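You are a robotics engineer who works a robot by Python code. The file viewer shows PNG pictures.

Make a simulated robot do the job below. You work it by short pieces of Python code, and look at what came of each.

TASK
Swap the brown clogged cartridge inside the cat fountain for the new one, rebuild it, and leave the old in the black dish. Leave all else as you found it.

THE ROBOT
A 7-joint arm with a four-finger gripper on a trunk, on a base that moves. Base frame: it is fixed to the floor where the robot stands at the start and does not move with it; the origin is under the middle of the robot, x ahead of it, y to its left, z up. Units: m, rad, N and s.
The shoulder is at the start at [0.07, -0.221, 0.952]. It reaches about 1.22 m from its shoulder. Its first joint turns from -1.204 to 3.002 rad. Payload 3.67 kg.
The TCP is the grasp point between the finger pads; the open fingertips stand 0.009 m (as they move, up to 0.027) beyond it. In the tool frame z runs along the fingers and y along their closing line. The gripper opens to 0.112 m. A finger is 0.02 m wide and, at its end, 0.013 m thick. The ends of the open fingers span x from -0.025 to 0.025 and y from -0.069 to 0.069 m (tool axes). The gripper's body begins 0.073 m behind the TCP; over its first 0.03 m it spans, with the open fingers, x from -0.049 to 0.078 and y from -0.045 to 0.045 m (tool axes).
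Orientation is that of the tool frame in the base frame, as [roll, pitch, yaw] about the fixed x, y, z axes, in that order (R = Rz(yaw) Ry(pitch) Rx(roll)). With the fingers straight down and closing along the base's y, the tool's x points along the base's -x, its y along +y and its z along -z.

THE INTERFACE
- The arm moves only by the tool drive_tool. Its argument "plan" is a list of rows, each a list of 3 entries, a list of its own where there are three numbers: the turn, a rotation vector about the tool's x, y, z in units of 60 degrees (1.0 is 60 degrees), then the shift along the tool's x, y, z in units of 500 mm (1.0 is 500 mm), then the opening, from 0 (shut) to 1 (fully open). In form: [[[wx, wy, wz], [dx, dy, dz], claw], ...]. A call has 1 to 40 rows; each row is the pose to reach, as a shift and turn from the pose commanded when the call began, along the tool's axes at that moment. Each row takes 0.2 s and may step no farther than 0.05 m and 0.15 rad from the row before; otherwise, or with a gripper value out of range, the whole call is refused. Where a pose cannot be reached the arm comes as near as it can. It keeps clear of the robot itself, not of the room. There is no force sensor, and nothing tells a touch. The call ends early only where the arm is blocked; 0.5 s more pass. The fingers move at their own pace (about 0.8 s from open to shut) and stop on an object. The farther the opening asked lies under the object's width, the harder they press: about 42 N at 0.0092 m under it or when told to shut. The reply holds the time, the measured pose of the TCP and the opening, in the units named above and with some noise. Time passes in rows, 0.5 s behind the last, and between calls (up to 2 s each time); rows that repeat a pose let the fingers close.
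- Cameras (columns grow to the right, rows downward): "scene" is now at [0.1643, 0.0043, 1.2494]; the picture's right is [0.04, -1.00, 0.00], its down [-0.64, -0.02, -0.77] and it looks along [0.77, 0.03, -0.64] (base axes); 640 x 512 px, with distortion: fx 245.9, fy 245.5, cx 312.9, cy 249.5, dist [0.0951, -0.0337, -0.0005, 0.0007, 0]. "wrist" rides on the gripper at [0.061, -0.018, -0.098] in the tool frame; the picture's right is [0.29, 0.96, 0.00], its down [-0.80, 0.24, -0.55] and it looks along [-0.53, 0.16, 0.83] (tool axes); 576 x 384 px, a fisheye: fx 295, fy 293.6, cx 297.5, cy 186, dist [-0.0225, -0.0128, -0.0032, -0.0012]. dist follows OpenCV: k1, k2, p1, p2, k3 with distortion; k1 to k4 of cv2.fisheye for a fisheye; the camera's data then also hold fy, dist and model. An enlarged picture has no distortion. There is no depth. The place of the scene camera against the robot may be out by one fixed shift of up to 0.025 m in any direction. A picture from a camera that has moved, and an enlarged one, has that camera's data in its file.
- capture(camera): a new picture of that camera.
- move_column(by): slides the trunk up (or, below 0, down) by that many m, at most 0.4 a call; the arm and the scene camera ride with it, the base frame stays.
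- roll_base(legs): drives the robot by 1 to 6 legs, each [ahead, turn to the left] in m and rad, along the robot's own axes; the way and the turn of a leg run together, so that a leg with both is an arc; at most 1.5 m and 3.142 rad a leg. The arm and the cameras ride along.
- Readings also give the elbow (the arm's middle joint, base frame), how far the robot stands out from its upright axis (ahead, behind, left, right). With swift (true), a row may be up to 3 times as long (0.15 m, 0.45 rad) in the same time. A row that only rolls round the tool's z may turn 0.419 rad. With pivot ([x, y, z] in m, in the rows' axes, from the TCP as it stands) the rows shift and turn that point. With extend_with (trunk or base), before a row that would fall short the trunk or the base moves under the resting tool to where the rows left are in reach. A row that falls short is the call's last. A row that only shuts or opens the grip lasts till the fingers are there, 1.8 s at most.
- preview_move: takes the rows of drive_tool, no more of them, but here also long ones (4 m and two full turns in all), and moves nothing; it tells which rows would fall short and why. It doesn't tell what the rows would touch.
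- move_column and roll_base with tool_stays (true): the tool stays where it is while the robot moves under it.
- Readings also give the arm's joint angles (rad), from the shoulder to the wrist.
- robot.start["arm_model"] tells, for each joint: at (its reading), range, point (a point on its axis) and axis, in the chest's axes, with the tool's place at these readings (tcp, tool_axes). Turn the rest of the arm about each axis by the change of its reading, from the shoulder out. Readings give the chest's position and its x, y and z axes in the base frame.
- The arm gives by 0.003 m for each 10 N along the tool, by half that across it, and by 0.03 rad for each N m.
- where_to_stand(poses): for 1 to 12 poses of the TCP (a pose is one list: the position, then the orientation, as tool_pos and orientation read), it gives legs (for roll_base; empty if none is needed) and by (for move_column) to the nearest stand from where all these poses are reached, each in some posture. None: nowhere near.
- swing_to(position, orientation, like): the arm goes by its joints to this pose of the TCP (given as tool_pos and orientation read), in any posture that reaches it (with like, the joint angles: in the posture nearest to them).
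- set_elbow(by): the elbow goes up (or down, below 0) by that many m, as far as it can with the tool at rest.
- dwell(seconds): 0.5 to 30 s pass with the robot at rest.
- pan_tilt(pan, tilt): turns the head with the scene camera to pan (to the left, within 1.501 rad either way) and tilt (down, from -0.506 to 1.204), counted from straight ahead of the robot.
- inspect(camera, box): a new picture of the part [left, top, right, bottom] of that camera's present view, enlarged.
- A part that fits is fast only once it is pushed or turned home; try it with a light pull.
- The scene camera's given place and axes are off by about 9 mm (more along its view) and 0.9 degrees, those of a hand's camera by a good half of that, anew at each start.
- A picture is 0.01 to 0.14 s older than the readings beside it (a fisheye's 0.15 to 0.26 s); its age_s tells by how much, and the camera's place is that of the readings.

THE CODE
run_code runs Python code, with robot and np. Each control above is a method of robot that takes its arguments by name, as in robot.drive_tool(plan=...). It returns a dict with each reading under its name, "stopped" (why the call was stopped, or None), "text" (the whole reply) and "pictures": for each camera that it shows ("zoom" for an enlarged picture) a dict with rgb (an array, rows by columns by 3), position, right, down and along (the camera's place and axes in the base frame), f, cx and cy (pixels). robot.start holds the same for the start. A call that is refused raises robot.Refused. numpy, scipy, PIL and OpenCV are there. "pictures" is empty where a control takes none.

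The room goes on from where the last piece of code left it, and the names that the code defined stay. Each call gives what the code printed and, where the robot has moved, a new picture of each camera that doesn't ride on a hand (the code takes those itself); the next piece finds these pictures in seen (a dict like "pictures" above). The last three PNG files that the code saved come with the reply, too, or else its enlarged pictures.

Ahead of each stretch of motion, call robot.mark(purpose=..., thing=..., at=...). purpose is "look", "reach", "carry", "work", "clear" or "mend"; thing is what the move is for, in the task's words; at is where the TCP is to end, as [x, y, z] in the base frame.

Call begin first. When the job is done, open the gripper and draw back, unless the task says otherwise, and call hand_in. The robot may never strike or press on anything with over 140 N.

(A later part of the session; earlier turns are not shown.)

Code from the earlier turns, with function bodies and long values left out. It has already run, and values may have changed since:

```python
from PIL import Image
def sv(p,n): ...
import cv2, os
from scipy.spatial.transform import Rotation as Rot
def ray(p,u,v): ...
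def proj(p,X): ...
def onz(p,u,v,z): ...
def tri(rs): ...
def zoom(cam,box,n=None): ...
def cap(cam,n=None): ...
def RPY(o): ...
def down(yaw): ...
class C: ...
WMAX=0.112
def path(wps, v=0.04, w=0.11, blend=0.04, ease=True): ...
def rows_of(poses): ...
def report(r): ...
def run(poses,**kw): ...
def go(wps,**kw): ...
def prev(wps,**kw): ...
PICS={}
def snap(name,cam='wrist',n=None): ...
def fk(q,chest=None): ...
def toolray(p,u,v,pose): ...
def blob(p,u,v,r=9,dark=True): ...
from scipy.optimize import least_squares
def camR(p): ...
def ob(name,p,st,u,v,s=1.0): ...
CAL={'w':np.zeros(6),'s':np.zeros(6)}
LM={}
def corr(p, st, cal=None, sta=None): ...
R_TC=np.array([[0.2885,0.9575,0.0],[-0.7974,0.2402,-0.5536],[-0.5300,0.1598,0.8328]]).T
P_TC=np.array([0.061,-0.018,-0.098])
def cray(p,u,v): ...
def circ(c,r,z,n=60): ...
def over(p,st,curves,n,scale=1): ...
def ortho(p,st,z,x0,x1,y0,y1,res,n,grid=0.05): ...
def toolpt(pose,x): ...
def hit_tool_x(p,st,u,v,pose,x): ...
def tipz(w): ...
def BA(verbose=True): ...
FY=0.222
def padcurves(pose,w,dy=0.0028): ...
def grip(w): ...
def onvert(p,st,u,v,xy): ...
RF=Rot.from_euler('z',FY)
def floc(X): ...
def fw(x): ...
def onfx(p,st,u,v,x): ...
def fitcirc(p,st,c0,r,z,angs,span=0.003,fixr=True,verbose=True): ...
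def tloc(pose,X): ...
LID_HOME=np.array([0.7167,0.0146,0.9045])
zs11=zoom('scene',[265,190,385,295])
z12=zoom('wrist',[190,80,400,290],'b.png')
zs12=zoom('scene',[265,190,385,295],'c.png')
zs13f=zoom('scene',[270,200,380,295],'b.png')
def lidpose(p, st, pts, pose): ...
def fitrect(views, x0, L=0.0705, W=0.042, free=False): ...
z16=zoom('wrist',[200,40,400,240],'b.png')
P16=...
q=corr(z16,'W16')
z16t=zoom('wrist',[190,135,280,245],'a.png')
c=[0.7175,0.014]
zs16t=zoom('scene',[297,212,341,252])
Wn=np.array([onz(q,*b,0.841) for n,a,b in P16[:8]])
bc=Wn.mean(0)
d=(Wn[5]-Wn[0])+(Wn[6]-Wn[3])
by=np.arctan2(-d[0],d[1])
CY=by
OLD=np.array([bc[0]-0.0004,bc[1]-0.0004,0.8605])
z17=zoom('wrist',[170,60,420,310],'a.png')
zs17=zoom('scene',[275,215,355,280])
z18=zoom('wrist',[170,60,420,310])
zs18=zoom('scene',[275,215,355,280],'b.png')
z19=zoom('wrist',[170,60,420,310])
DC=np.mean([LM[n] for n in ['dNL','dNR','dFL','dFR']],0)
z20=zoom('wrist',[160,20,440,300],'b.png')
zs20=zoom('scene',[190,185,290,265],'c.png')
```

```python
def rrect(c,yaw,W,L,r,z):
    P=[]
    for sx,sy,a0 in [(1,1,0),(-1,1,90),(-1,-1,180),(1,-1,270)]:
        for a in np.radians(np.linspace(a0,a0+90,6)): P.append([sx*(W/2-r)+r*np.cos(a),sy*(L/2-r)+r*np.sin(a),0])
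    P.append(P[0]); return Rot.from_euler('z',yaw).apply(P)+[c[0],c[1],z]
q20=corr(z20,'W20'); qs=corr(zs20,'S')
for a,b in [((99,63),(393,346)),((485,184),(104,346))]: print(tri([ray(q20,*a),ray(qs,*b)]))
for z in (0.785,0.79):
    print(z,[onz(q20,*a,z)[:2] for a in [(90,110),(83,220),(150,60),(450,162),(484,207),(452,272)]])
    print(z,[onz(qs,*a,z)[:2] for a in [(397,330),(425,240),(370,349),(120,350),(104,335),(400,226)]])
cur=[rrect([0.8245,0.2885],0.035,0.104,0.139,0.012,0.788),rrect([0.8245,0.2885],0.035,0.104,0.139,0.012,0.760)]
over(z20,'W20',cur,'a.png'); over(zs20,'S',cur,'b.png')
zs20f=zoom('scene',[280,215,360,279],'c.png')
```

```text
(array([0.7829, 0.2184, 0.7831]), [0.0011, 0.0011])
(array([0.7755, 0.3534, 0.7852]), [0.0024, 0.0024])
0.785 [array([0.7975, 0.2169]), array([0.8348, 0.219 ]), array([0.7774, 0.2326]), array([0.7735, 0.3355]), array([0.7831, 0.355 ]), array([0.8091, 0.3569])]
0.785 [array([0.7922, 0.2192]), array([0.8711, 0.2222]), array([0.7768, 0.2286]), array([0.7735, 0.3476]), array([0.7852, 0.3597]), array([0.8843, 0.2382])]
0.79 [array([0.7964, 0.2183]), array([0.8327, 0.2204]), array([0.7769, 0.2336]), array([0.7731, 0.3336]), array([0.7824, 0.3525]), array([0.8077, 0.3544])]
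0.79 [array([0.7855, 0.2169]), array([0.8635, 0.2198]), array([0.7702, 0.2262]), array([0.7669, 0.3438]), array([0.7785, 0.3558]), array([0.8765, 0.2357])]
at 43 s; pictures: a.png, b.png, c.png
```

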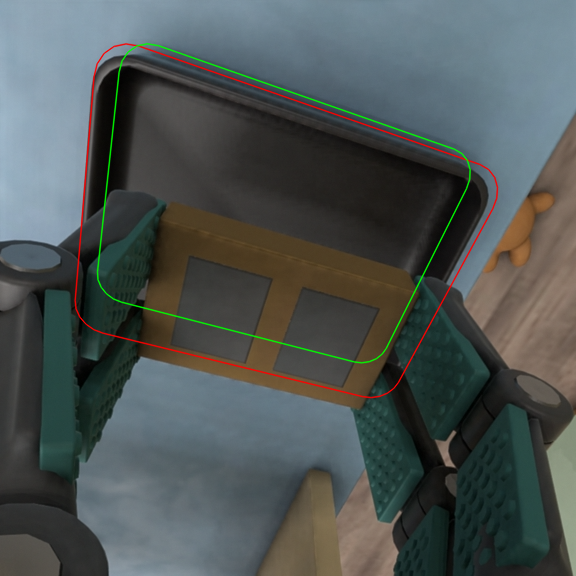

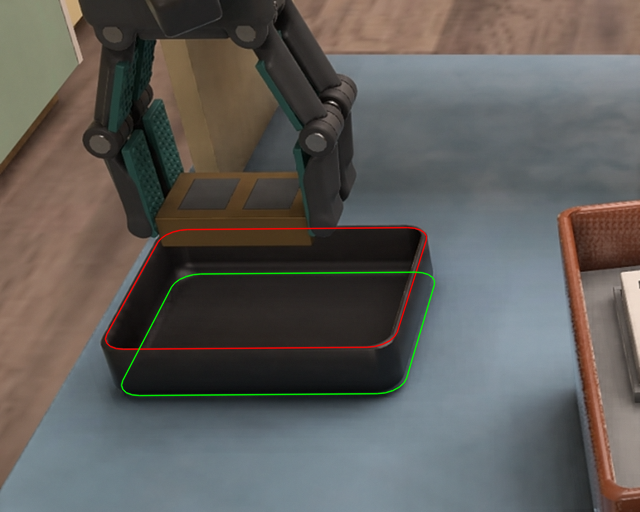

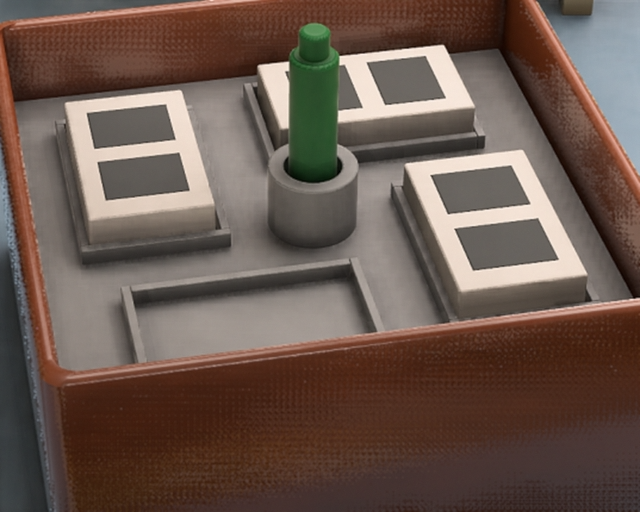

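```python
DISH=np.array([0.8265,0.2875,0.7935])
robot.mark(purpose='carry',thing='brown clogged cartridge',at=list(DISH))
go([(DISH+[0,0,0.02],None,None),(DISH,None,None)],v=[0.025,0.007])
snap('W21'); z21=zoom('wrist',[170,60,420,310],'a.png'); zs21=zoom('scene',[200,205,270,261],'b.png')
print(PICS['W21']['position']-C.R.apply(P_TC))
```

```text
t 44.6 pos [0.8277, 0.2883, 0.793] err mm [ 1.2  0.8 -0.5] rot err [0.    0.    0.001] w 0.0699 stop None elbow [0.5743, -0.1176, 1.0379] q [1.754, -0.127, 1.365, 0.995, 1.847, 1.484, -2.091]
[0.8263 0.2888 0.7929]
at 45 s; pictures: scene, a.png, b.png
```

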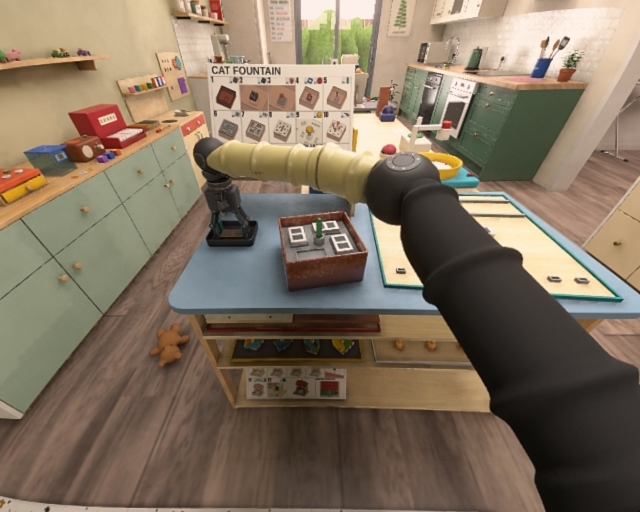

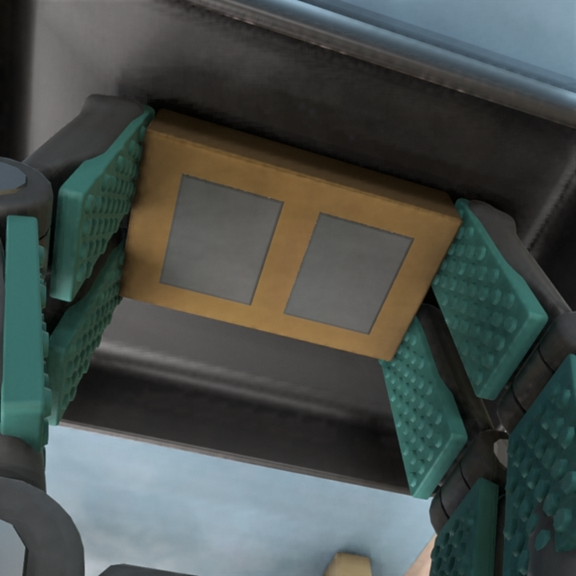

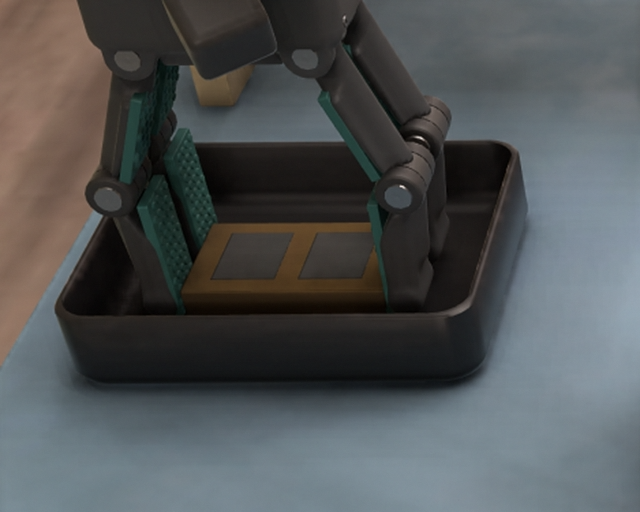

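```python
robot.mark(purpose='clear',thing='brown clogged cartridge',at=list(DISH+[0,0,0.06]))
run([(DISH-[0,0,0.001],C.R,C.w),(DISH-[0,0,0.001],C.R,0.079/WMAX),(DISH-[0,0,0.001],C.R,0.079/WMAX)])
NEW=np.array([0.8589,-0.4863,0.794]); NY=-0.042
wp=[(DISH+[0,0,0.05],None,None),([0.815,0.27,0.975],None,0.084/WMAX),([0.80,-0.15,0.985],down(0.0),None),([NEW[0],NEW[1],0.94],down(NY),None),([NEW[0],NEW[1],0.86],None,None)]
prev(wp+[(NEW,None,None)])
robot.mark(purpose='reach',thing='new cartridge',at=list(NEW))
go(wp,v=[0.025,0.045,0.048,0.048,0.03],blend=0.05)
snap('W22',n='a.png'); z22=zoom('wrist',[200,40,400,240],'b.png'); zs22=zoom('scene',[445,185,525,255],'c.png')
print(PICS['W22']['position']-C.R.apply(P_TC))
```

```text
t 45.5 pos [0.827, 0.2884, 0.7923] err mm [ 0.5  0.9 -0.2] rot err [-0.002 -0.     0.001] w 0.079 stop None elbow [0.5728, -0.1212, 1.0398] q [1.752, -0.127, 1.365, 0.997, 1.845, 1.482, -2.089]
every row is in reach
t 51.2 pos [0.8588, -0.4882, 0.8585] err mm [-0.1 -1.9 -1.5] rot err [ 0.004 -0.004 -0.001] w 0.0838 stop None elbow [0.3978, -0.6175, 1.0425] q [1.873, 0.934, 1.325, 1.3, 1.744, 1.613, -2.749]
[ 0.8592 -0.489   0.8575]
at 51 s; pictures: scene, a.png, b.png, c.png
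```

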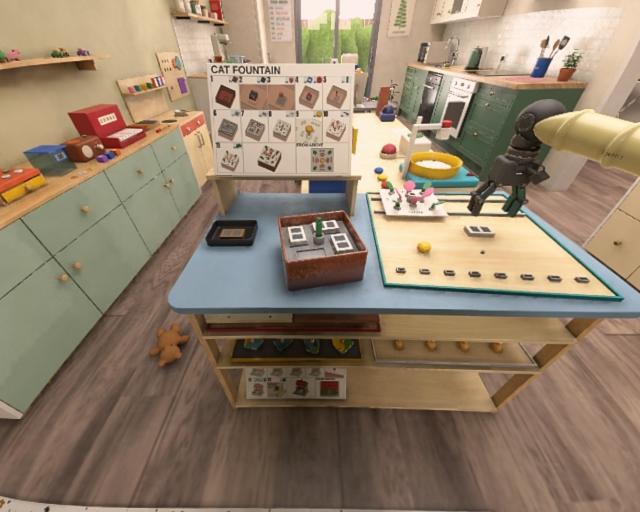

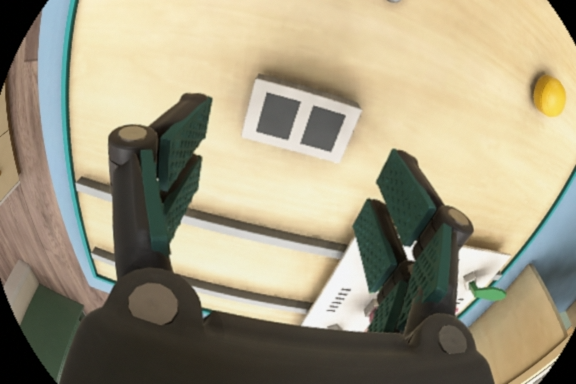

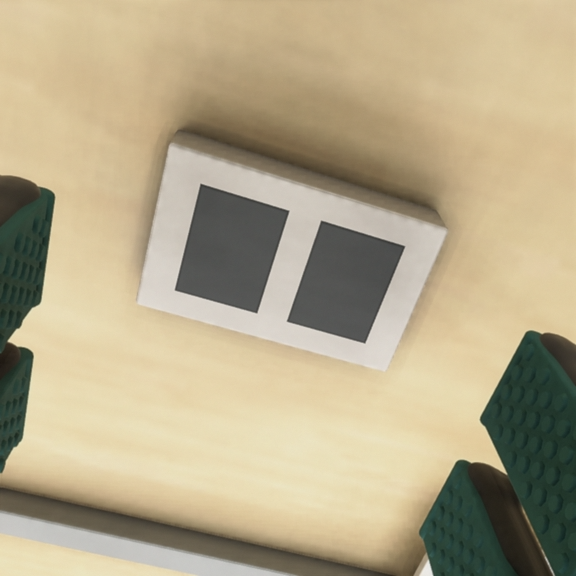

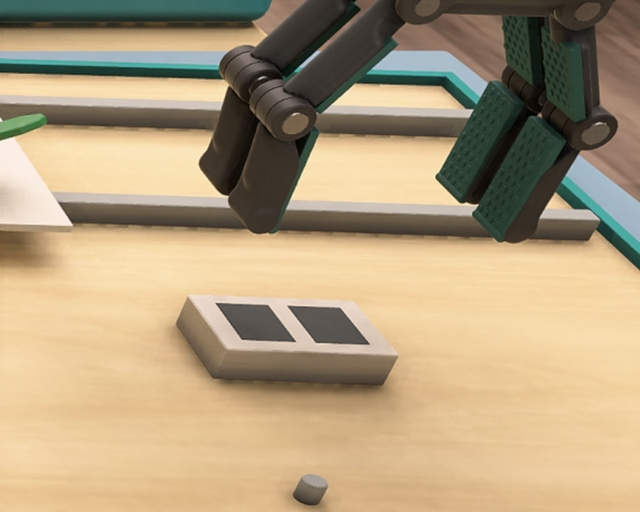

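```python
WM=np.array([[-1,-0.0263],[-1,-0.0041],[1,-0.0041],[1,-0.0263],[-1,0.0041],[-1,0.0263],[1,0.0263],[1,0.0041]])*[0.0142,1]
WM=np.c_[WM,np.zeros(8)]
def subpix(p,uv):
    g=cv2.cvtColor(p['rgb'],cv2.COLOR_RGB2GRAY); a=np.array(uv,np.float32).reshape(-1,1,2).copy()
    b=cv2.cornerSubPix(g,a.copy(),(4,4),(-1,-1),(3,30,0.01)).reshape(-1,2); a=a.reshape(-1,2)
    return np.where((np.linalg.norm(a-b,axis=1)<2.5)[:,None],b,a)
def tooldirs(p,uv):
    w=CAL['w']; return P_TC+R_TC@w[3:], Rot.from_rotvec(w[:3]).apply([cray(p,*a) for a in uv])@R_TC.T
RD=Rot.from_matrix(np.diag([-1.,1,-1]))
def inhand(p,uv,M=WM,z0=0.03,tilt=0.01,sub=True):
    # pose in an upright frame that rides with the tool (x ahead, y left, z up)
    o,d=tooldirs(p,subpix(p,uv) if sub else uv); o=RD.apply(o); d=RD.apply(d)
    def f(x):
        D=x[:3]+Rot.from_rotvec(x[3:]).apply(M)-o; D/=np.linalg.norm(D,axis=1)[:,None]
        return np.r_[(np.cross(D,d)*p['f']).ravel(),x[3:5]/tilt]
    S=least_squares(f,[0,0,-z0,0,0,0],x_scale=0.001); print((S.x[:3]*1e3).round(2),S.x[3:].round(4),'rms',np.sqrt((S.fun**2).mean()).round(2)); return S.x
h16=inhand(z16,[b for n,a,b in P16[:8]])
h17=inhand(z17,[(176,176),(279,203),(247,306),(154,284),(315,213),(410,239),(367,335),(280,315)])
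uv21=[(183,175),(283,201),(252,304),(160,282),(320,213),(413,238),(371,334),(284,314)]
h18=inhand(z18,uv21);h19=inhand(z19,uv21);h21=inhand(z21,uv21)
h22=inhand(z22,[(201,184),(289,211),(257,312),(175,290),(321,221),(405,246),(365,343),(287,322)])
def toolpos(n): return (np.array(PICS[n]['tool_pos'])+PICS[n]['position']-RPY(PICS[n]['orientation']).apply(P_TC))/2
def world(n,h): 
    R=RPY(PICS[n]['orientation'])*RD; return toolpos(n)+R.apply(h[:3]),(R*Rot.from_rotvec(h[3:])).as_rotvec()
for n,h in [('W16',h16),('W17',h17),('W18',h18),('W21',h21),('W22',h22)]: print(n,*world(n,h))
```

```text
[  2.54   0.59 -91.9 ] [ 0.0003 -0.0014  0.0051] rms 0.51
[ -0.56  -0.66 -16.31] [0.0045 0.0043 0.0044] rms 0.44
[ -0.79   0.38 -17.1 ] [0.007  0.0068 0.0034] rms 0.6
[ -0.81   0.39 -17.08] [0.0076 0.0067 0.0038] rms 0.55
[ -0.78   0.4  -17.15] [0.0065 0.0061 0.0036] rms 0.57
[ -1.45   5.48 -80.57] [ 0.0008  0.0032 -0.0045] rms 0.16
W16 [0.6571 0.0317 0.8417] [-0.0023  0.0003  0.2257]
W17 [0.6578 0.0317 0.843 ] [0.0014 0.0045 0.225 ]
W18 [0.6576 0.0323 0.8428] [0.0034 0.0093 0.2319]
W21 [0.8262 0.289  0.7758] [0.0068 0.0063 0.0442]
W22 [ 0.8583 -0.4825  0.7776] [ 0.0053 -0.0009 -0.047 ]
at 51 s; pictures: none, as the robot has not moved
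```

```python
NEW=np.array([0.8590,-0.4822,0.7960]); NY=-0.048
robot.mark(purpose='reach',thing='new cartridge',at=list(NEW))
go([(NEW+[0,0,0.025],down(NY),0.081/WMAX),(NEW,None,None)],v=[0.025,0.012])
grip(0.058)
snap('W23'); z23=zoom('wrist',[170,60,420,310],'a.png'); zs23=zoom('scene',[450,200,520,256],'b.png')
h23=inhand(z23,uv21); print(world('W23',h23))
```

```text
t 52.7 pos [0.859, -0.4831, 0.7941] err mm [ 0.  -0.9 -1.9] rot err [ 0.004 -0.002  0.005] w 0.0814 stop None elbow [0.3977, -0.6216, 1.0197] q [1.812, 0.942, 1.299, 1.332, 1.728, 1.525, -2.731]
t 53.3 pos [0.8602, -0.4839, 0.7948] err mm [ 1.2 -1.7 -1.2] rot err [ 0.004 -0.002 -0.005] w 0.07 stop None elbow [0.3956, -0.6204, 1.0182] q [1.812, 0.942, 1.297, 1.33, 1.73, 1.527, -2.724]
[ -0.25   0.6  -17.87] [0.0102 0.0052 0.006 ] rms 0.68
(array([ 0.8596, -0.4838,  0.7764]), array([ 0.0149,  0.0028, -0.0466]))
at 53 s; pictures: scene, a.png, b.png
```

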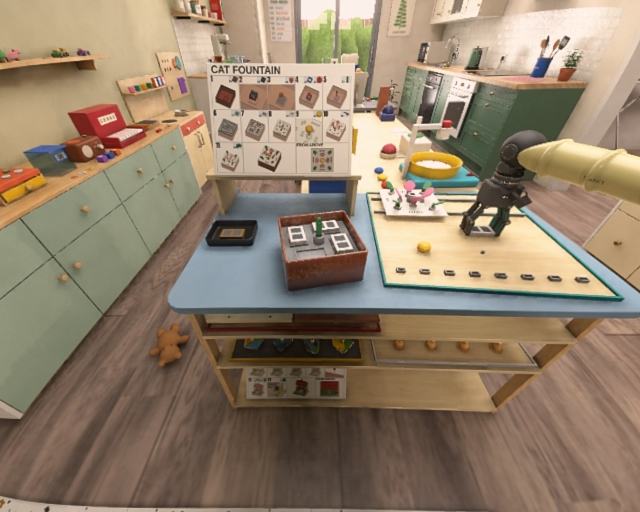

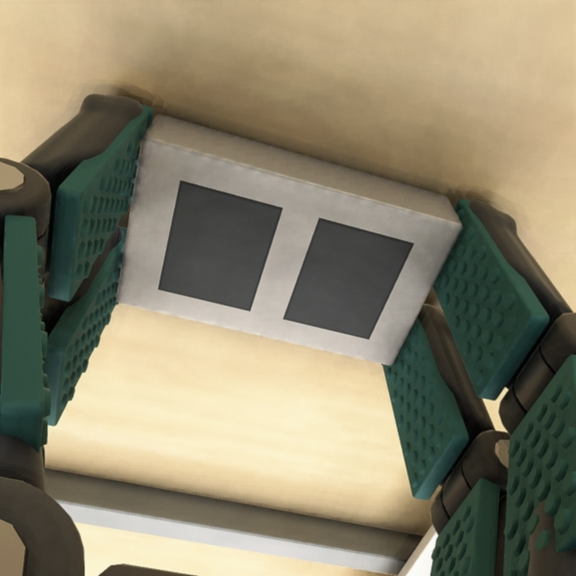

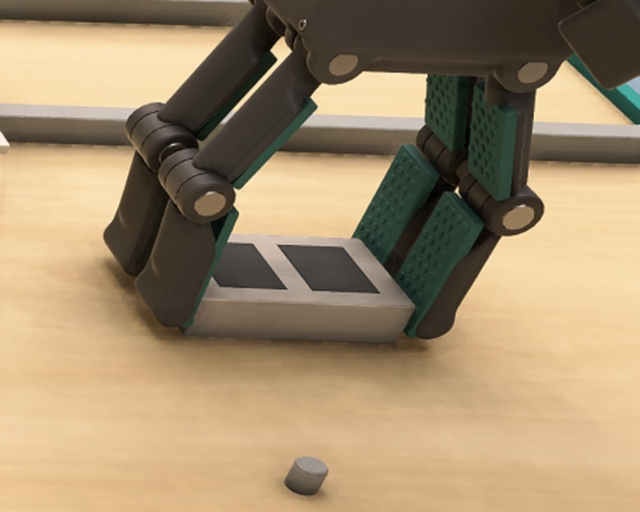

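```python
robot.mark(purpose='carry',thing='new cartridge',at=list(OLD))
go([(NEW+[0,0,0.04],None,None),([0.83,-0.44,0.96],down(-0.01),None),([0.665,-0.01,0.98],down(CY),None),(OLD+[-0.0004,0,0.07],None,None),(OLD+[-0.0004,0,0.018],None,None)],v=[0.025,0.045,0.048,0.035,0.02],blend=0.04)
snap('W24'); z24=zoom('wrist',[170,60,420,310],'a.png'); zs24=zoom('scene',[275,215,355,280],'b.png'); sv(z19,'c.png')
uv23=[(179,181),(282,208),(251,310),(158,288),(319,218),(413,243),(372,339),(284,319)]
h24=inhand(z24,uv23); print(world('W24',h24))
```

```text
t 58.0 pos [0.6556, 0.0312, 0.878] err mm [-1.8 -0.6 -0.5] rot err [ 0.001  0.    -0.001] w 0.07 stop None elbow [0.5211, -0.4282, 1.1156] q [1.927, 0.48, 1.421, 1.871, 1.876, 1.497, -2.011]
[ -0.06   0.38 -15.61] [0.0062 0.0075 0.0091] rms 0.64
(array([0.6565, 0.0316, 0.8628]), array([0.0059, 0.0082, 0.2347]))
at 58 s; pictures: scene, a.png, b.png, c.png
```

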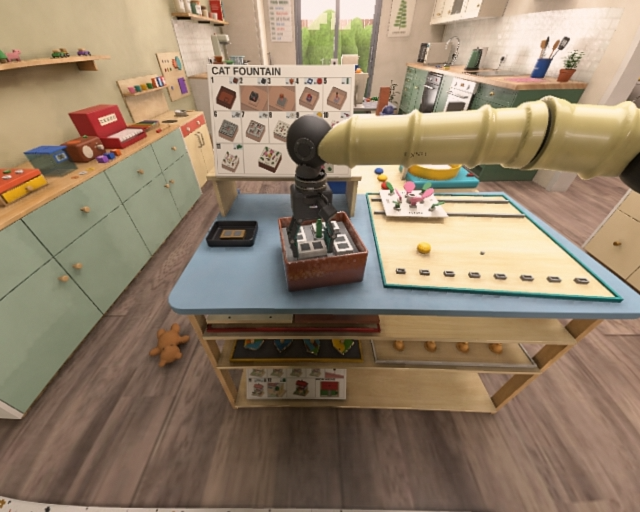

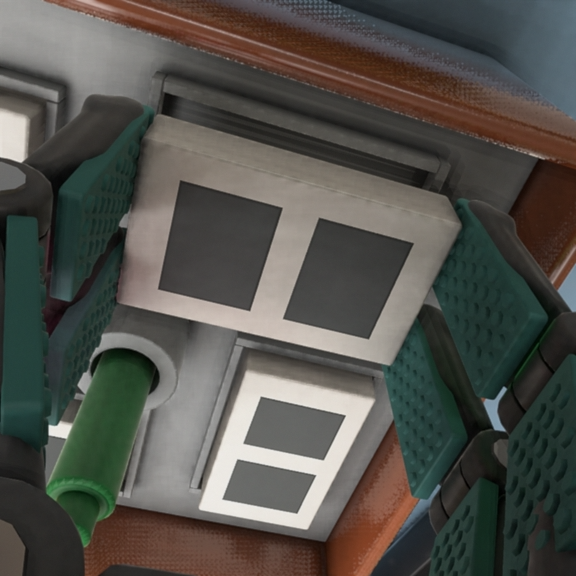

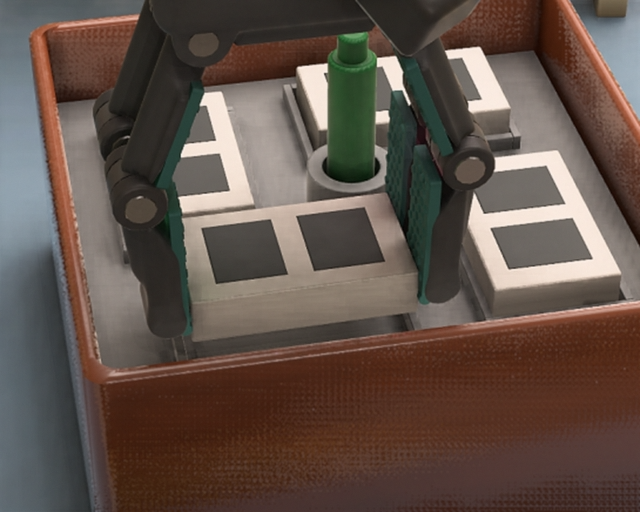

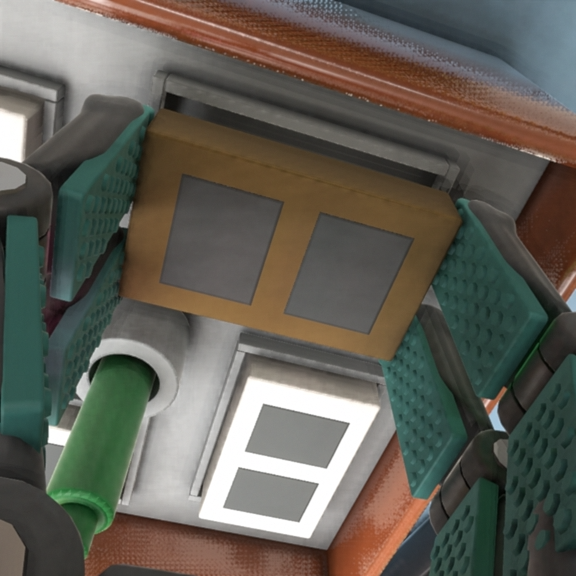

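```python
WL=np.array([[-0.0263,-0.0142,0],[-0.0263,0.0142,0],[-0.0041,0.0142,0],[-0.0041,-0.0142,0],[0.0041,-0.0142,0],[0.0041,0.0142,0],[0.0263,0.0142,0],[0.0263,-0.0142,0]])
l17=inhand(z17,[(261,443),(352,462),(330,507),(241,491),(232,508),(321,522),(303,560),(218,548)],WL,tilt=0.003)
l19=inhand(z19,[(263,406),(350,423),(330,467),(246,453),(238,469),(321,484),(305,521),(223,509)],WL,tilt=0.003)
l24=inhand(z24,[(261,398),(346,415),(327,457),(243,443),(235,461),(319,475),(304,510),(222,498)],WL,tilt=0.003)
print('seated old - neighbour',(h17-l17)[:3]*1e3,'lifted old',(h19-l19)[:3]*1e3,'new',(h24-l24)[:3]*1e3)
def hitz(p,uv,z):
    o,d=tooldirs(p,uv); o=RD.apply(o); d=RD.apply(d); return o+d*((z-o[2])/d[:,2])[:,None]
print('pocket near corners W17',hitz(z17,[(138,90),(472,190)],h17[2]-0.009)*1e3, 'cart',h17[:3]*1e3)
print('W19',hitz(z19,[(155,70),(459,165)],h17[2]-0.009-0.016)*1e3)
print('W24',hitz(z24,[(152,71),(452,163)],h17[2]-0.009-0.0185)*1e3)
print('edges new',hitz(z24,[(143,140),(461,226),(392,366),(118,300)],h24[2])*1e3)
print('edges old',hitz(z19,[(147,132),(462,221),(390,361),(122,296)],h19[2])*1e3)
```

```text
[ 84.09  24.73 -16.73] [0.     0.0014 0.0041] rms 0.73
[ 84.48  25.44 -32.43] [-0.0001  0.0024  0.0109] rms 1.09
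[ 83.87  24.38 -35.41] [-0.0004  0.0031  0.0216] rms 1.37
seated old - neighbour [-84.6544 -25.3814   0.4239] lifted old [-85.2892 -25.0474  15.3465] new [-83.9335 -24.0023  19.8062]
pocket near corners W17 [[-26.6591 -38.6551 -25.3099]
 [-26.3845  37.732  -25.3099]] cart [ -0.5618  -0.6555 -16.3099]
W19 [[-27.2626 -38.2858 -41.3099]
 [-26.5605  38.7083 -41.3099]]
W24 [[-26.1557 -39.2901 -43.8099]
 [-25.8311  37.7684 -43.8099]]
edges new [[-20.2469 -34.6132 -15.6078]
 [-21.0493  34.8793 -15.6078]
 [ 20.3783  35.4675 -15.6078]
 [ 19.8292 -34.2338 -15.6078]]
edges old [[-21.5366 -34.3112 -17.0828]
 [-21.6712  35.2234 -17.0828]
 [ 20.0488  35.014  -17.0828]
 [ 19.4974 -33.6869 -17.0828]]
at 58 s; pictures: none, as the robot has not moved
```

```python
SEAT=C.p+RF.apply([-0.0004,-0.0012,0]); SEAT[2]=0.8585
go([(SEAT+[0,0,0.012],down(CY-0.005),None),(SEAT,None,None)],v=[0.004,0.004])
snap('W25'); z25=zoom('wrist',[170,60,420,310],'a.png'); zs25=zoom('scene',[275,215,355,280],'b.png')
h25=inhand(z25,uv23); print(world('W25',h25))
l25=inhand(z25,[(261,443),(352,462),(330,507),(241,491),(232,508),(321,522),(303,560),(218,548)],WL,tilt=0.003); print((h25-l25)[:3]*1e3)
```

```text
t 59.7 pos [0.658, 0.0313, 0.8598] err mm [0.7 0.8 1.3] rot err [0.001 0.    0.004] w 0.07 stop None elbow [0.5198, -0.4298, 1.1026] q [1.909, 0.48, 1.405, 1.878, 1.854, 1.477, -2.007]
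[ -0.06   0.37 -15.62] [0.0057 0.0076 0.0094] rms 0.63
(array([0.6577, 0.0316, 0.8441]), array([0.0054, 0.0083, 0.235 ]))
[ 85.18  25.01 -17.58] [-0.0012  0.0016  0.0041] rms 0.9
[-85.2395 -24.6405   1.9664]
at 60 s; pictures: scene, a.png, b.png
```

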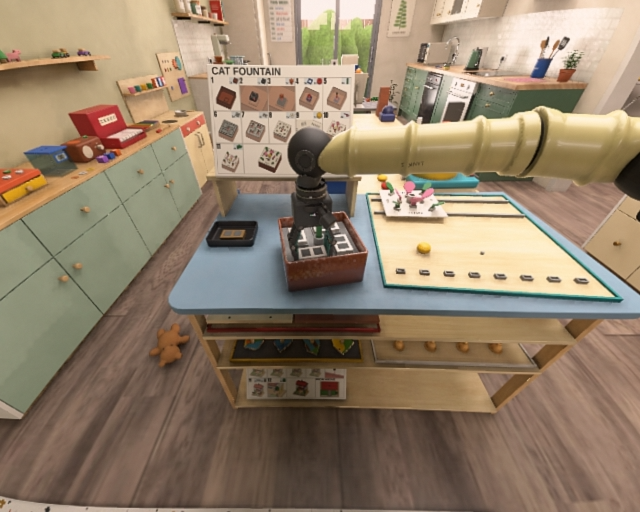

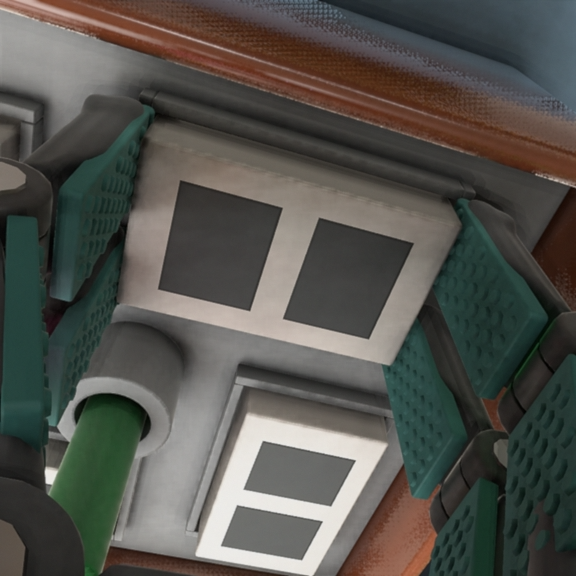

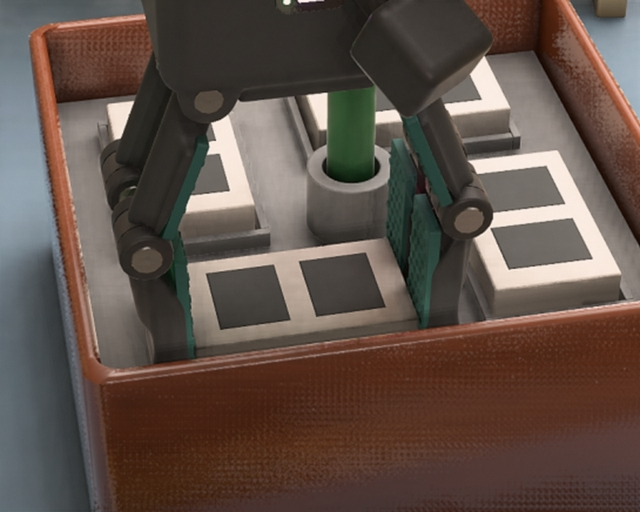

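```python
robot.mark(purpose='clear',thing='new cartridge',at=list(SEAT+[0,0,0.05]))
run([(SEAT+[0,0,0.001],C.R,0.079/WMAX)]*2+path([(SEAT+[0,0,0.045],None,0.079/WMAX)],v=0.015)[1:] if False else [(SEAT+[0,0,0.001],C.R,0.079/WMAX)]*2+[(SEAT+[0,0,z],C.R,0.079/WMAX) for z in (0.005,0.015,0.03,0.042,0.047)])
snap('W26'); z26=zoom('wrist',[170,40,420,290],'a.png'); zs26=zoom('scene',[275,215,355,280],'b.png')
```

```text
t 61.6 pos [0.6575, 0.0308, 0.9051] err mm [ 0.2  0.3 -0.4] rot err [ 0.001 -0.001 -0.003] w 0.0791 stop None elbow [0.5164, -0.4305, 1.124] q [1.95, 0.48, 1.445, 1.852, 1.908, 1.531, -2.018]
at 62 s; pictures: scene, a.png, b.png
```

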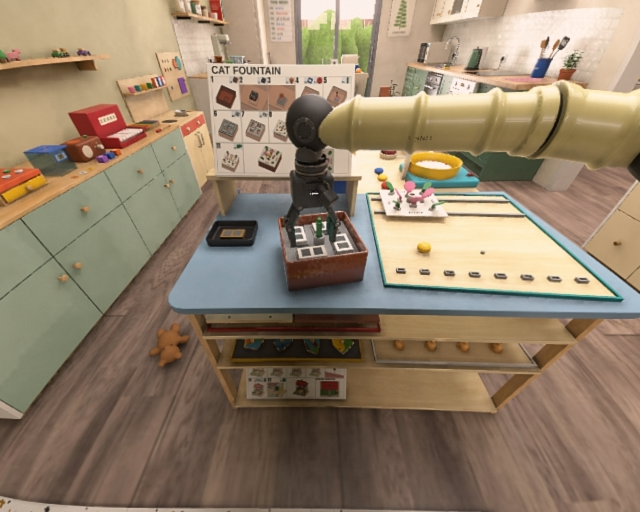

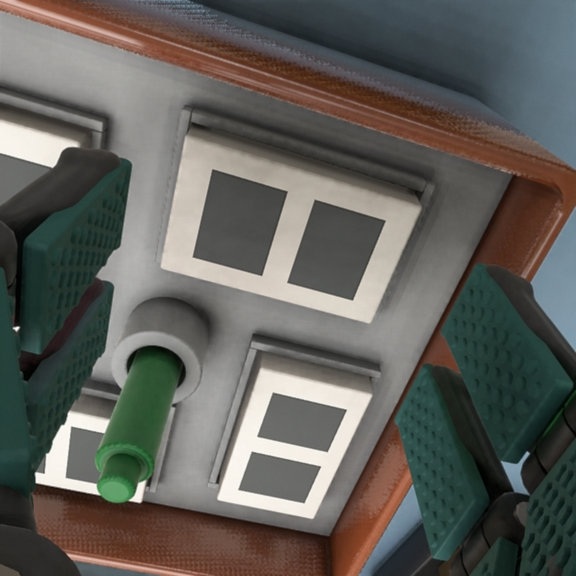

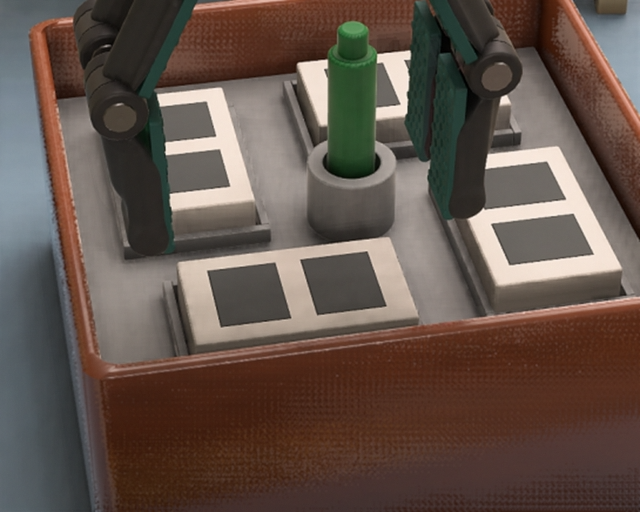

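```python
h26=inhand(z26,[(211,170),(288,192),(263,275),(192,257),(315,199),(386,221),(353,300),(286,282)],tilt=0.05)
l26=inhand(z26,[(272,393),(347,409),(327,452),(256,436),(249,452),(321,467),(304,504),(236,490)],WL,tilt=0.05)
print((h26-l26)[:3]*1e3, world('W26',h26))
# blink comparison with the old cartridge, same scene box
a=zs18['rgb'];b=zs26['rgb']
print('old',subpix(zs17,[(206,273),(272,266),(288,320),(221,329),(298,263),(366,254),(383,307),(314,316)]).round(1).tolist())
print('new',subpix(zs26,[(209,270),(275,263),(290,318),(221,326),(300,260),(368,252),(385,306),(316,315)]).round(1).tolist())
Image.fromarray(np.vstack([zs17['rgb'][150:400],zs26['rgb'][150:400]])).resize((1280,1000),Image.BICUBIC).save('a.png')
zs26b=zoom('scene',[272,205,372,285],'b.png')
```

```text
[ -0.41   1.15 -63.37] [ 0.003   0.0145 -0.0023] rms 0.08
[ 83.42  26.8  -63.31] [-0.0032  0.0089 -0.0006] rms 0.41
[-83.8346 -25.6563  -0.056 ] (array([0.6577, 0.0319, 0.842 ]), array([0.0021, 0.0138, 0.2163]))
old [[204.39999389648438, 272.3999938964844], [272.3999938964844, 264.29998779296875], [289.20001220703125, 319.79998779296875], [221.0, 329.0], [297.1000061035156, 261.3999938964844], [364.29998779296875, 252.8000030517578], [384.6000061035156, 308.1000061035156], [314.6000061035156, 317.29998779296875]]
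new [[206.60000610351562, 270.29998779296875], [274.70001220703125, 262.1000061035156], [291.0, 317.70001220703125], [220.5, 326.8999938964844], [299.5, 259.29998779296875], [366.70001220703125, 250.6999969482422], [386.3999938964844, 305.6000061035156], [316.79998779296875, 314.79998779296875]]
at 62 s; pictures: a.png, b.png
```

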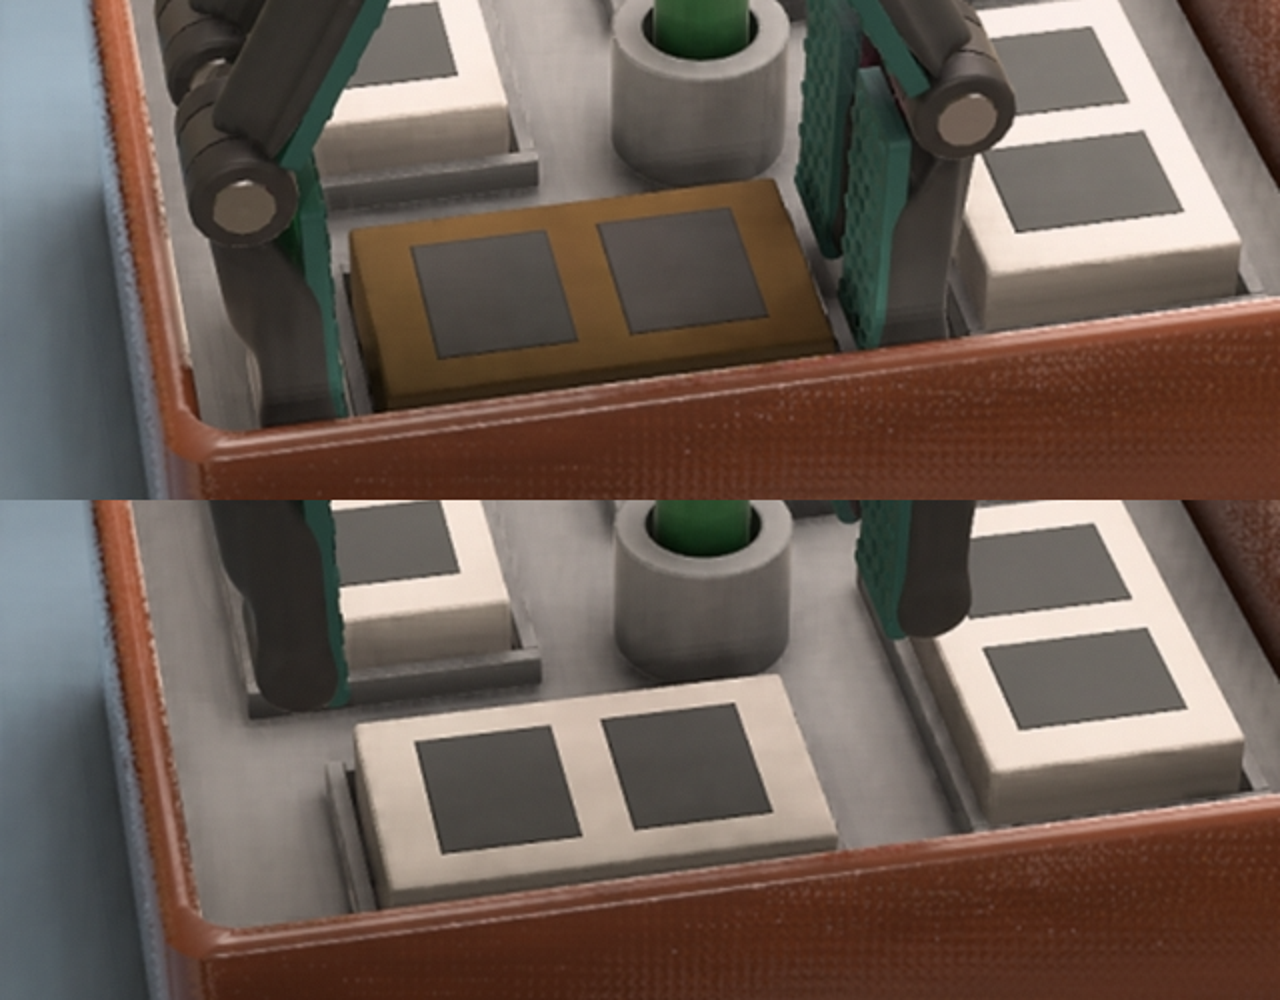

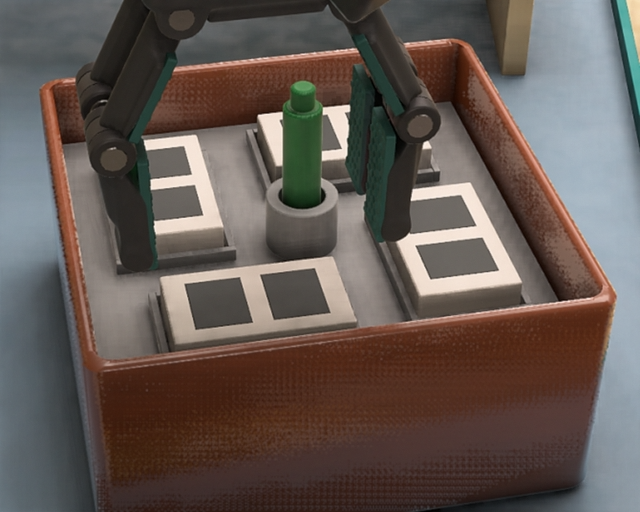

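```python
LID_PICK=np.array([1.029,-0.3200,0.8268])
robot.mark(purpose='reach',thing='lid of the cat fountain',at=list(LID_PICK))
go([([0.657,0.030,0.975],None,None),([0.82,-0.25,0.98],down(0.08),0.055/WMAX),([1.029,-0.32,0.945],down(-0.037),0.039/WMAX),([1.029,-0.32,0.868],None,None)],v=[0.035,0.045,0.045,0.025],blend=0.045)
snap('W27'); z27=zoom('wrist',[190,50,400,260],'a.png'); zs27=zoom('scene',[380,165,460,229],'b.png')
print(PICS['W27']['position']-C.R.apply(P_TC),toolpos('W27'))
fitcirc(z27,'W27',[1.029,-0.32],0.015,0.889-0.0775,np.arange(0,360,10),0.003,fixr=False)
fitcirc(z27,'W27',[1.029,-0.32],0.015,0.8595-0.0775,np.arange(140,235,5),0.003)
```

```text
t 66.0 pos [1.0301, -0.3196, 0.8663] err mm [ 1.1  0.4 -1.7] rot err [-0.002  0.003 -0.003] w 0.039 stop None elbow [0.5541, -0.3904, 1.0399] q [1.77, 0.4, 1.356, 0.637, 1.787, 1.637, -2.88]
[ 1.0294 -0.32    0.8669] [ 1.0296 -0.32    0.8665]
[ 1.0304 -0.319   0.0151] res 0.00016
[ 1.0307 -0.3195  0.015 ] res 0.00015
at 66 s; pictures: scene, a.png, b.png
```

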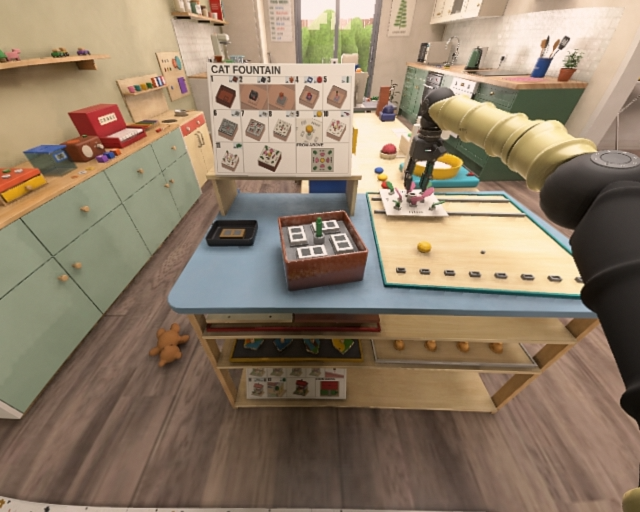

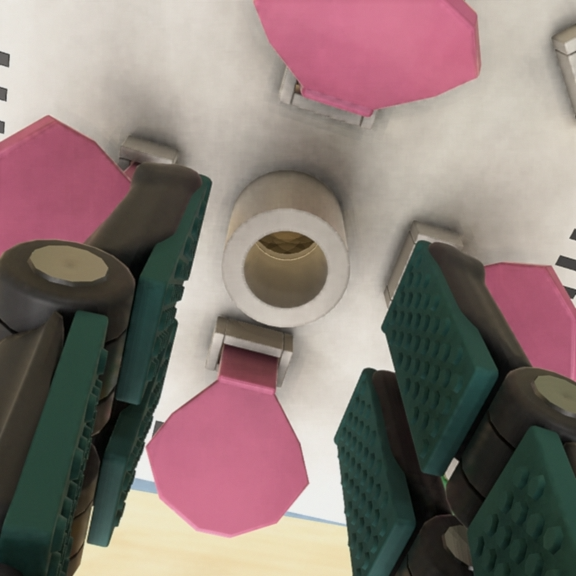

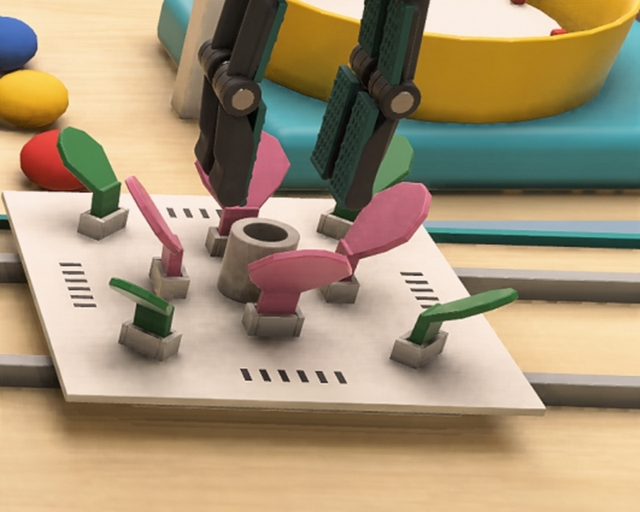

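```python
LID_PICK=np.array([1.0297,-0.3194,0.8275])
go([(LID_PICK,None,None)],v=0.015)
grip(0.016)
snap('W28'); z28=zoom('wrist',[190,80,400,290],'a.png')
sv(z12,'b.png')
```

```text
t 67.4 pos [1.0302, -0.3199, 0.8266] err mm [ 0.5 -0.5 -0.9] rot err [-0.002  0.003 -0.003] w 0.039 stop None elbow [0.555, -0.3971, 1.0216] q [1.731, 0.415, 1.351, 0.67, 1.782, 1.592, -2.864]
t 67.9 pos [1.0304, -0.3209, 0.8261] err mm [ 0.7 -1.5 -1.4] rot err [-0.     0.003 -0.003] w 0.0263 stop None elbow [0.5564, -0.3991, 1.0197] q [1.73, 0.415, 1.351, 0.667, 1.782, 1.592, -2.866]
at 68 s; pictures: scene, a.png, b.png
```

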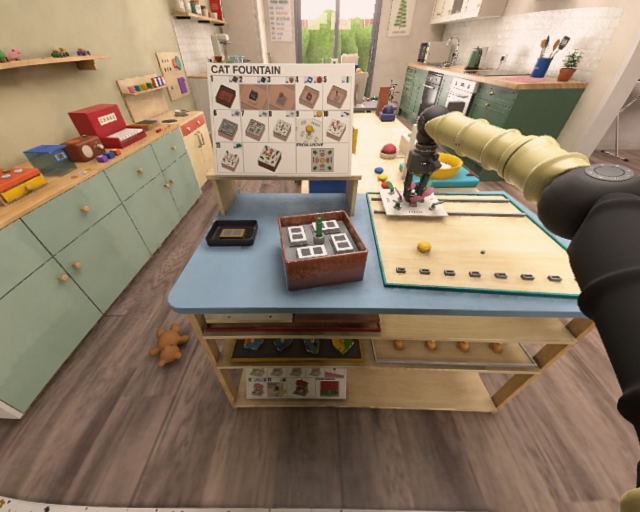

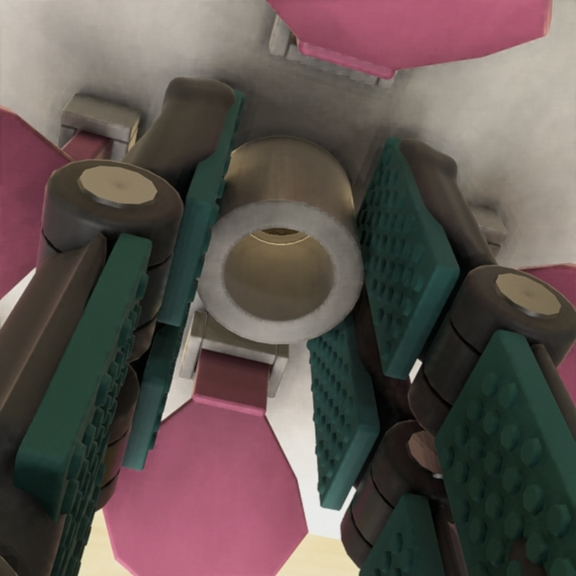

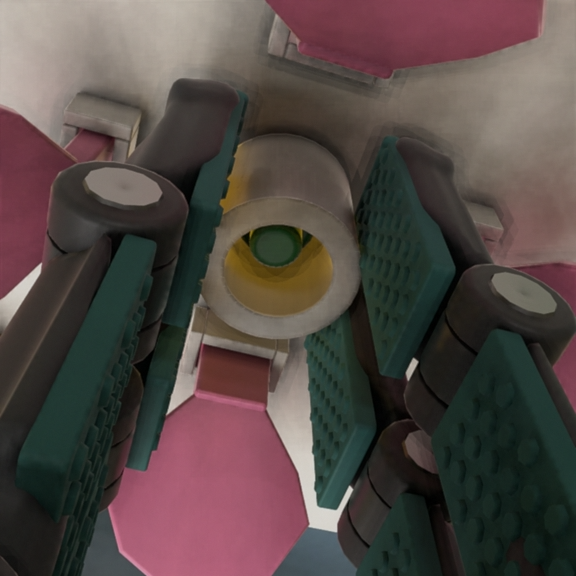

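```python
robot.mark(purpose='carry',thing='lid of the cat fountain',at=list(LID_HOME))
go([(LID_PICK+[0,0,0.04],None,None),([1.01,-0.32,0.935],None,None),([0.78,-0.32,1.01],down(0.02),None),(LID_HOME+[0,0,0.115],down(FY),None),(LID_HOME+[0,0,0.055],None,None)],v=[0.02,0.035,0.04,0.04,0.02],blend=0.035)
snap('W29',n='c.png'); z29=zoom('wrist',[190,80,400,290],'a.png'); zs29=zoom('scene',[265,170,385,275],'b.png')
print(toolpos('W29'),toolpos('W12'),toolpos('W11'))
```

```text
t 73.1 pos [0.7169, 0.0129, 0.9589] err mm [ 0.2 -1.7 -0.6] rot err [-0.001  0.003 -0.004] w 0.0257 stop None elbow [0.5153, -0.4216, 1.1394] q [1.976, 0.463, 1.463, 1.682, 1.939, 1.611, -2.154]
[0.7175 0.0137 0.9584] [0.7179 0.014  0.9215] [0.7178 0.014  0.9041]
at 73 s; pictures: scene, c.png, a.png, b.png
```

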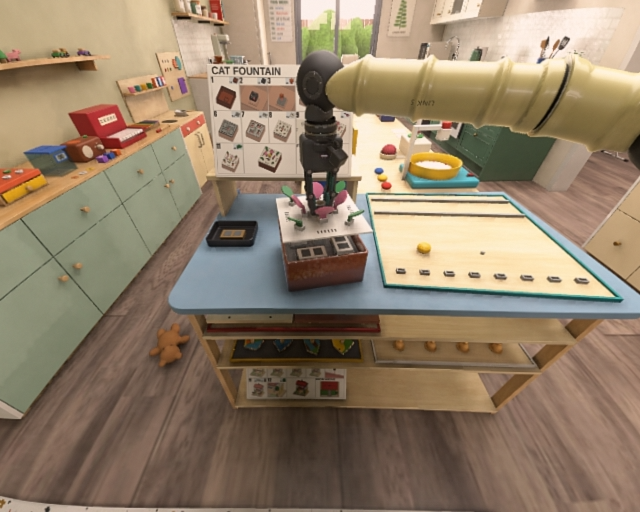

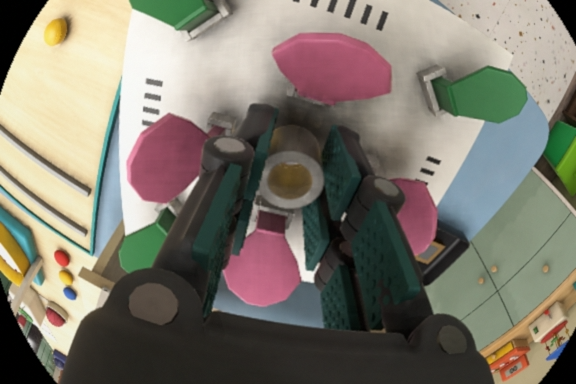

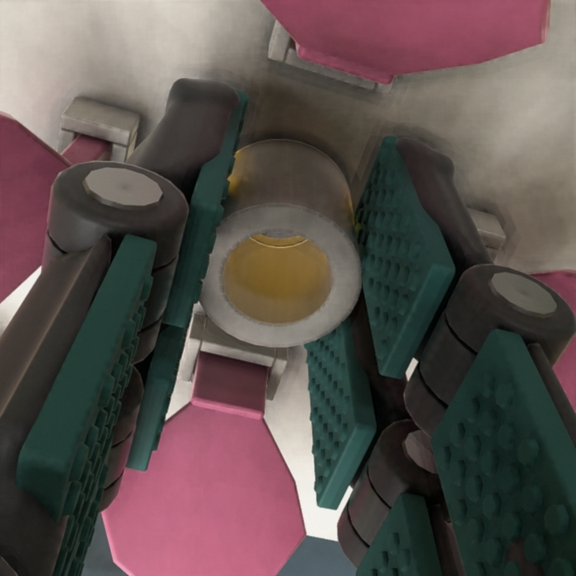

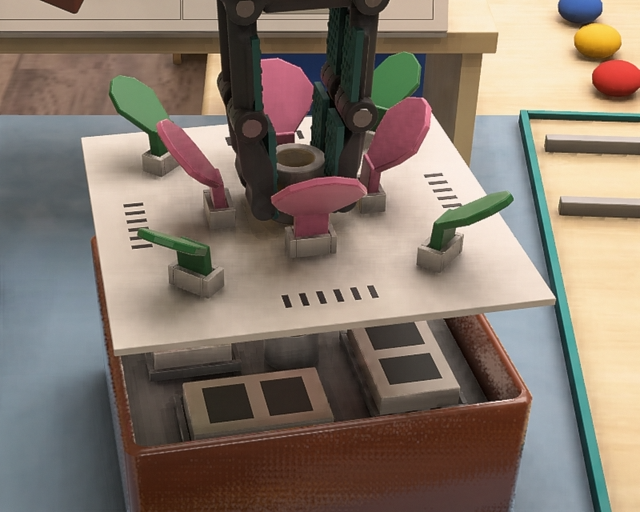

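```python
def lidfit(n):
    p=PICS[n]; big=dict(p)
    g=p['rgb'].astype(float).mean(2); m=((g<110)&(np.ptp(p['rgb'].astype(int),axis=2)<35)).astype(np.uint8)
    k,lab,st,ce=cv2.connectedComponentsWithStats(m,connectivity=4)
    return [ce[i] for i in range(1,k) if 12<st[i,4]<130]
bars=[]
for s in range(4):
    for j in range(6): bars.append(Rot.from_euler('z',s*np.pi/2).apply([-0.080,(j-2.5)*0.008,0]))
bars=np.array(bars)
def lid_inhand(n,z0=-0.045):
    p=PICS[n]; ce=np.array([c for c in lidfit(n) if c[1]>12]); X=hitz(p,ce,z0)
    D=np.linalg.norm(X[:,None,:2]-bars[None,:,:2],axis=2); ok=D.min(1)<0.0038
    print(n,ok.sum(),D.argmin(1)[ok],end=' ')
    return inhand(p,ce[ok],bars[D.argmin(1)[ok]],0.045,tilt=0.1,sub=False)
for n in ['W11','W12','W13','W28','W29']: lid_inhand(n)
lidpose(zs11,'S',{'NL':(122,352),'NR':(535,299),'FL':(89,128)},np.array([0.7175,0.014,0.859]))
lidpose(zs12,'S',{'NL':(118,319),'NR':(540,267),'FL':(84,98)},np.array([0.7175,0.014,0.8765]))
lidpose(zs29,'S',{'NL':(114,349),'NR':(555,300),'FL':(81,138)},np.array([0.7175,0.014,0.9145]))
for n in ['W11','W12','W29']: print(PICS[n]['orientation'])
```

```text
W11 7 [ 4  5 10  9  8 18 19] [  0.32   1.05 -42.9 ] [-0.0151 -0.0603 -0.006 ] rms 0.97
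W12 7 [ 4  5 10  9  8 18 19] [  0.78   1.15 -43.04] [-0.0148 -0.0614 -0.0039] rms 1.09
W13 8 [ 4  5 11 10  9  8 18 19] [  0.81   0.62 -42.55] [-0.0146 -0.0407 -0.0033] rms 0.54
W28 7 [ 4  5 11 10  9 18 19] [  0.62   0.45 -41.46] [-0.0033 -0.0047 -0.0015] rms 0.11
W29 2 [4 5] [  1.64  -0.77 -38.75] [-0.     -0.     -0.0097] rms 0.0
[0.0045 0.0016 0.2208 0.7158 0.0153 0.8581] [ 0.2 -0.  -0.2 -0.1  0.2 -0.1 -0.9  0.6 -0.4  0.1  0. ]
[0.0097 0.0024 0.2246 0.7162 0.0158 0.8774] [ 0.4 -0.  -0.4 -0.   0.3  0.  -0.6  0.9  0.5  0.2  0. ]
[0.0111 0.0116 0.2216 0.717  0.0142 0.9156] [ 0.2  0.  -0.3  0.   0.1  0.1 -0.2  0.1  0.6  0.2  0.2]
[3.138, 0.003, -2.922]
[3.138, 0.003, -2.922]
[-3.141, -0.003, -2.924]
at 73 s; pictures: none, as the robot has not moved
```

```python
LID_SET=LID_HOME+[-0.0006,0.0009,-0.001]
RL=Rot.from_rotvec([-0.002,-0.004,0])*down(FY+0.002)
go([(LID_SET+[0,0,0.04],RL,None),(LID_SET+[0,0,0.013],None,None)],v=0.009)
snap('W30'); z30=zoom('wrist',[190,80,400,290],'a.png'); zs30=zoom('scene',[265,190,385,295],'b.png')
```

```text
t 74.8 pos [0.717, 0.015, 0.9155] err mm [ 0.9 -0.5 -1. ] rot err [ 0.001 -0.001  0.003] w 0.0257 stop None elbow [0.5173, -0.4224, 1.1224] q [1.939, 0.469, 1.436, 1.716, 1.894, 1.559, -2.145]
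at 75 s; pictures: scene, a.png, b.png
```

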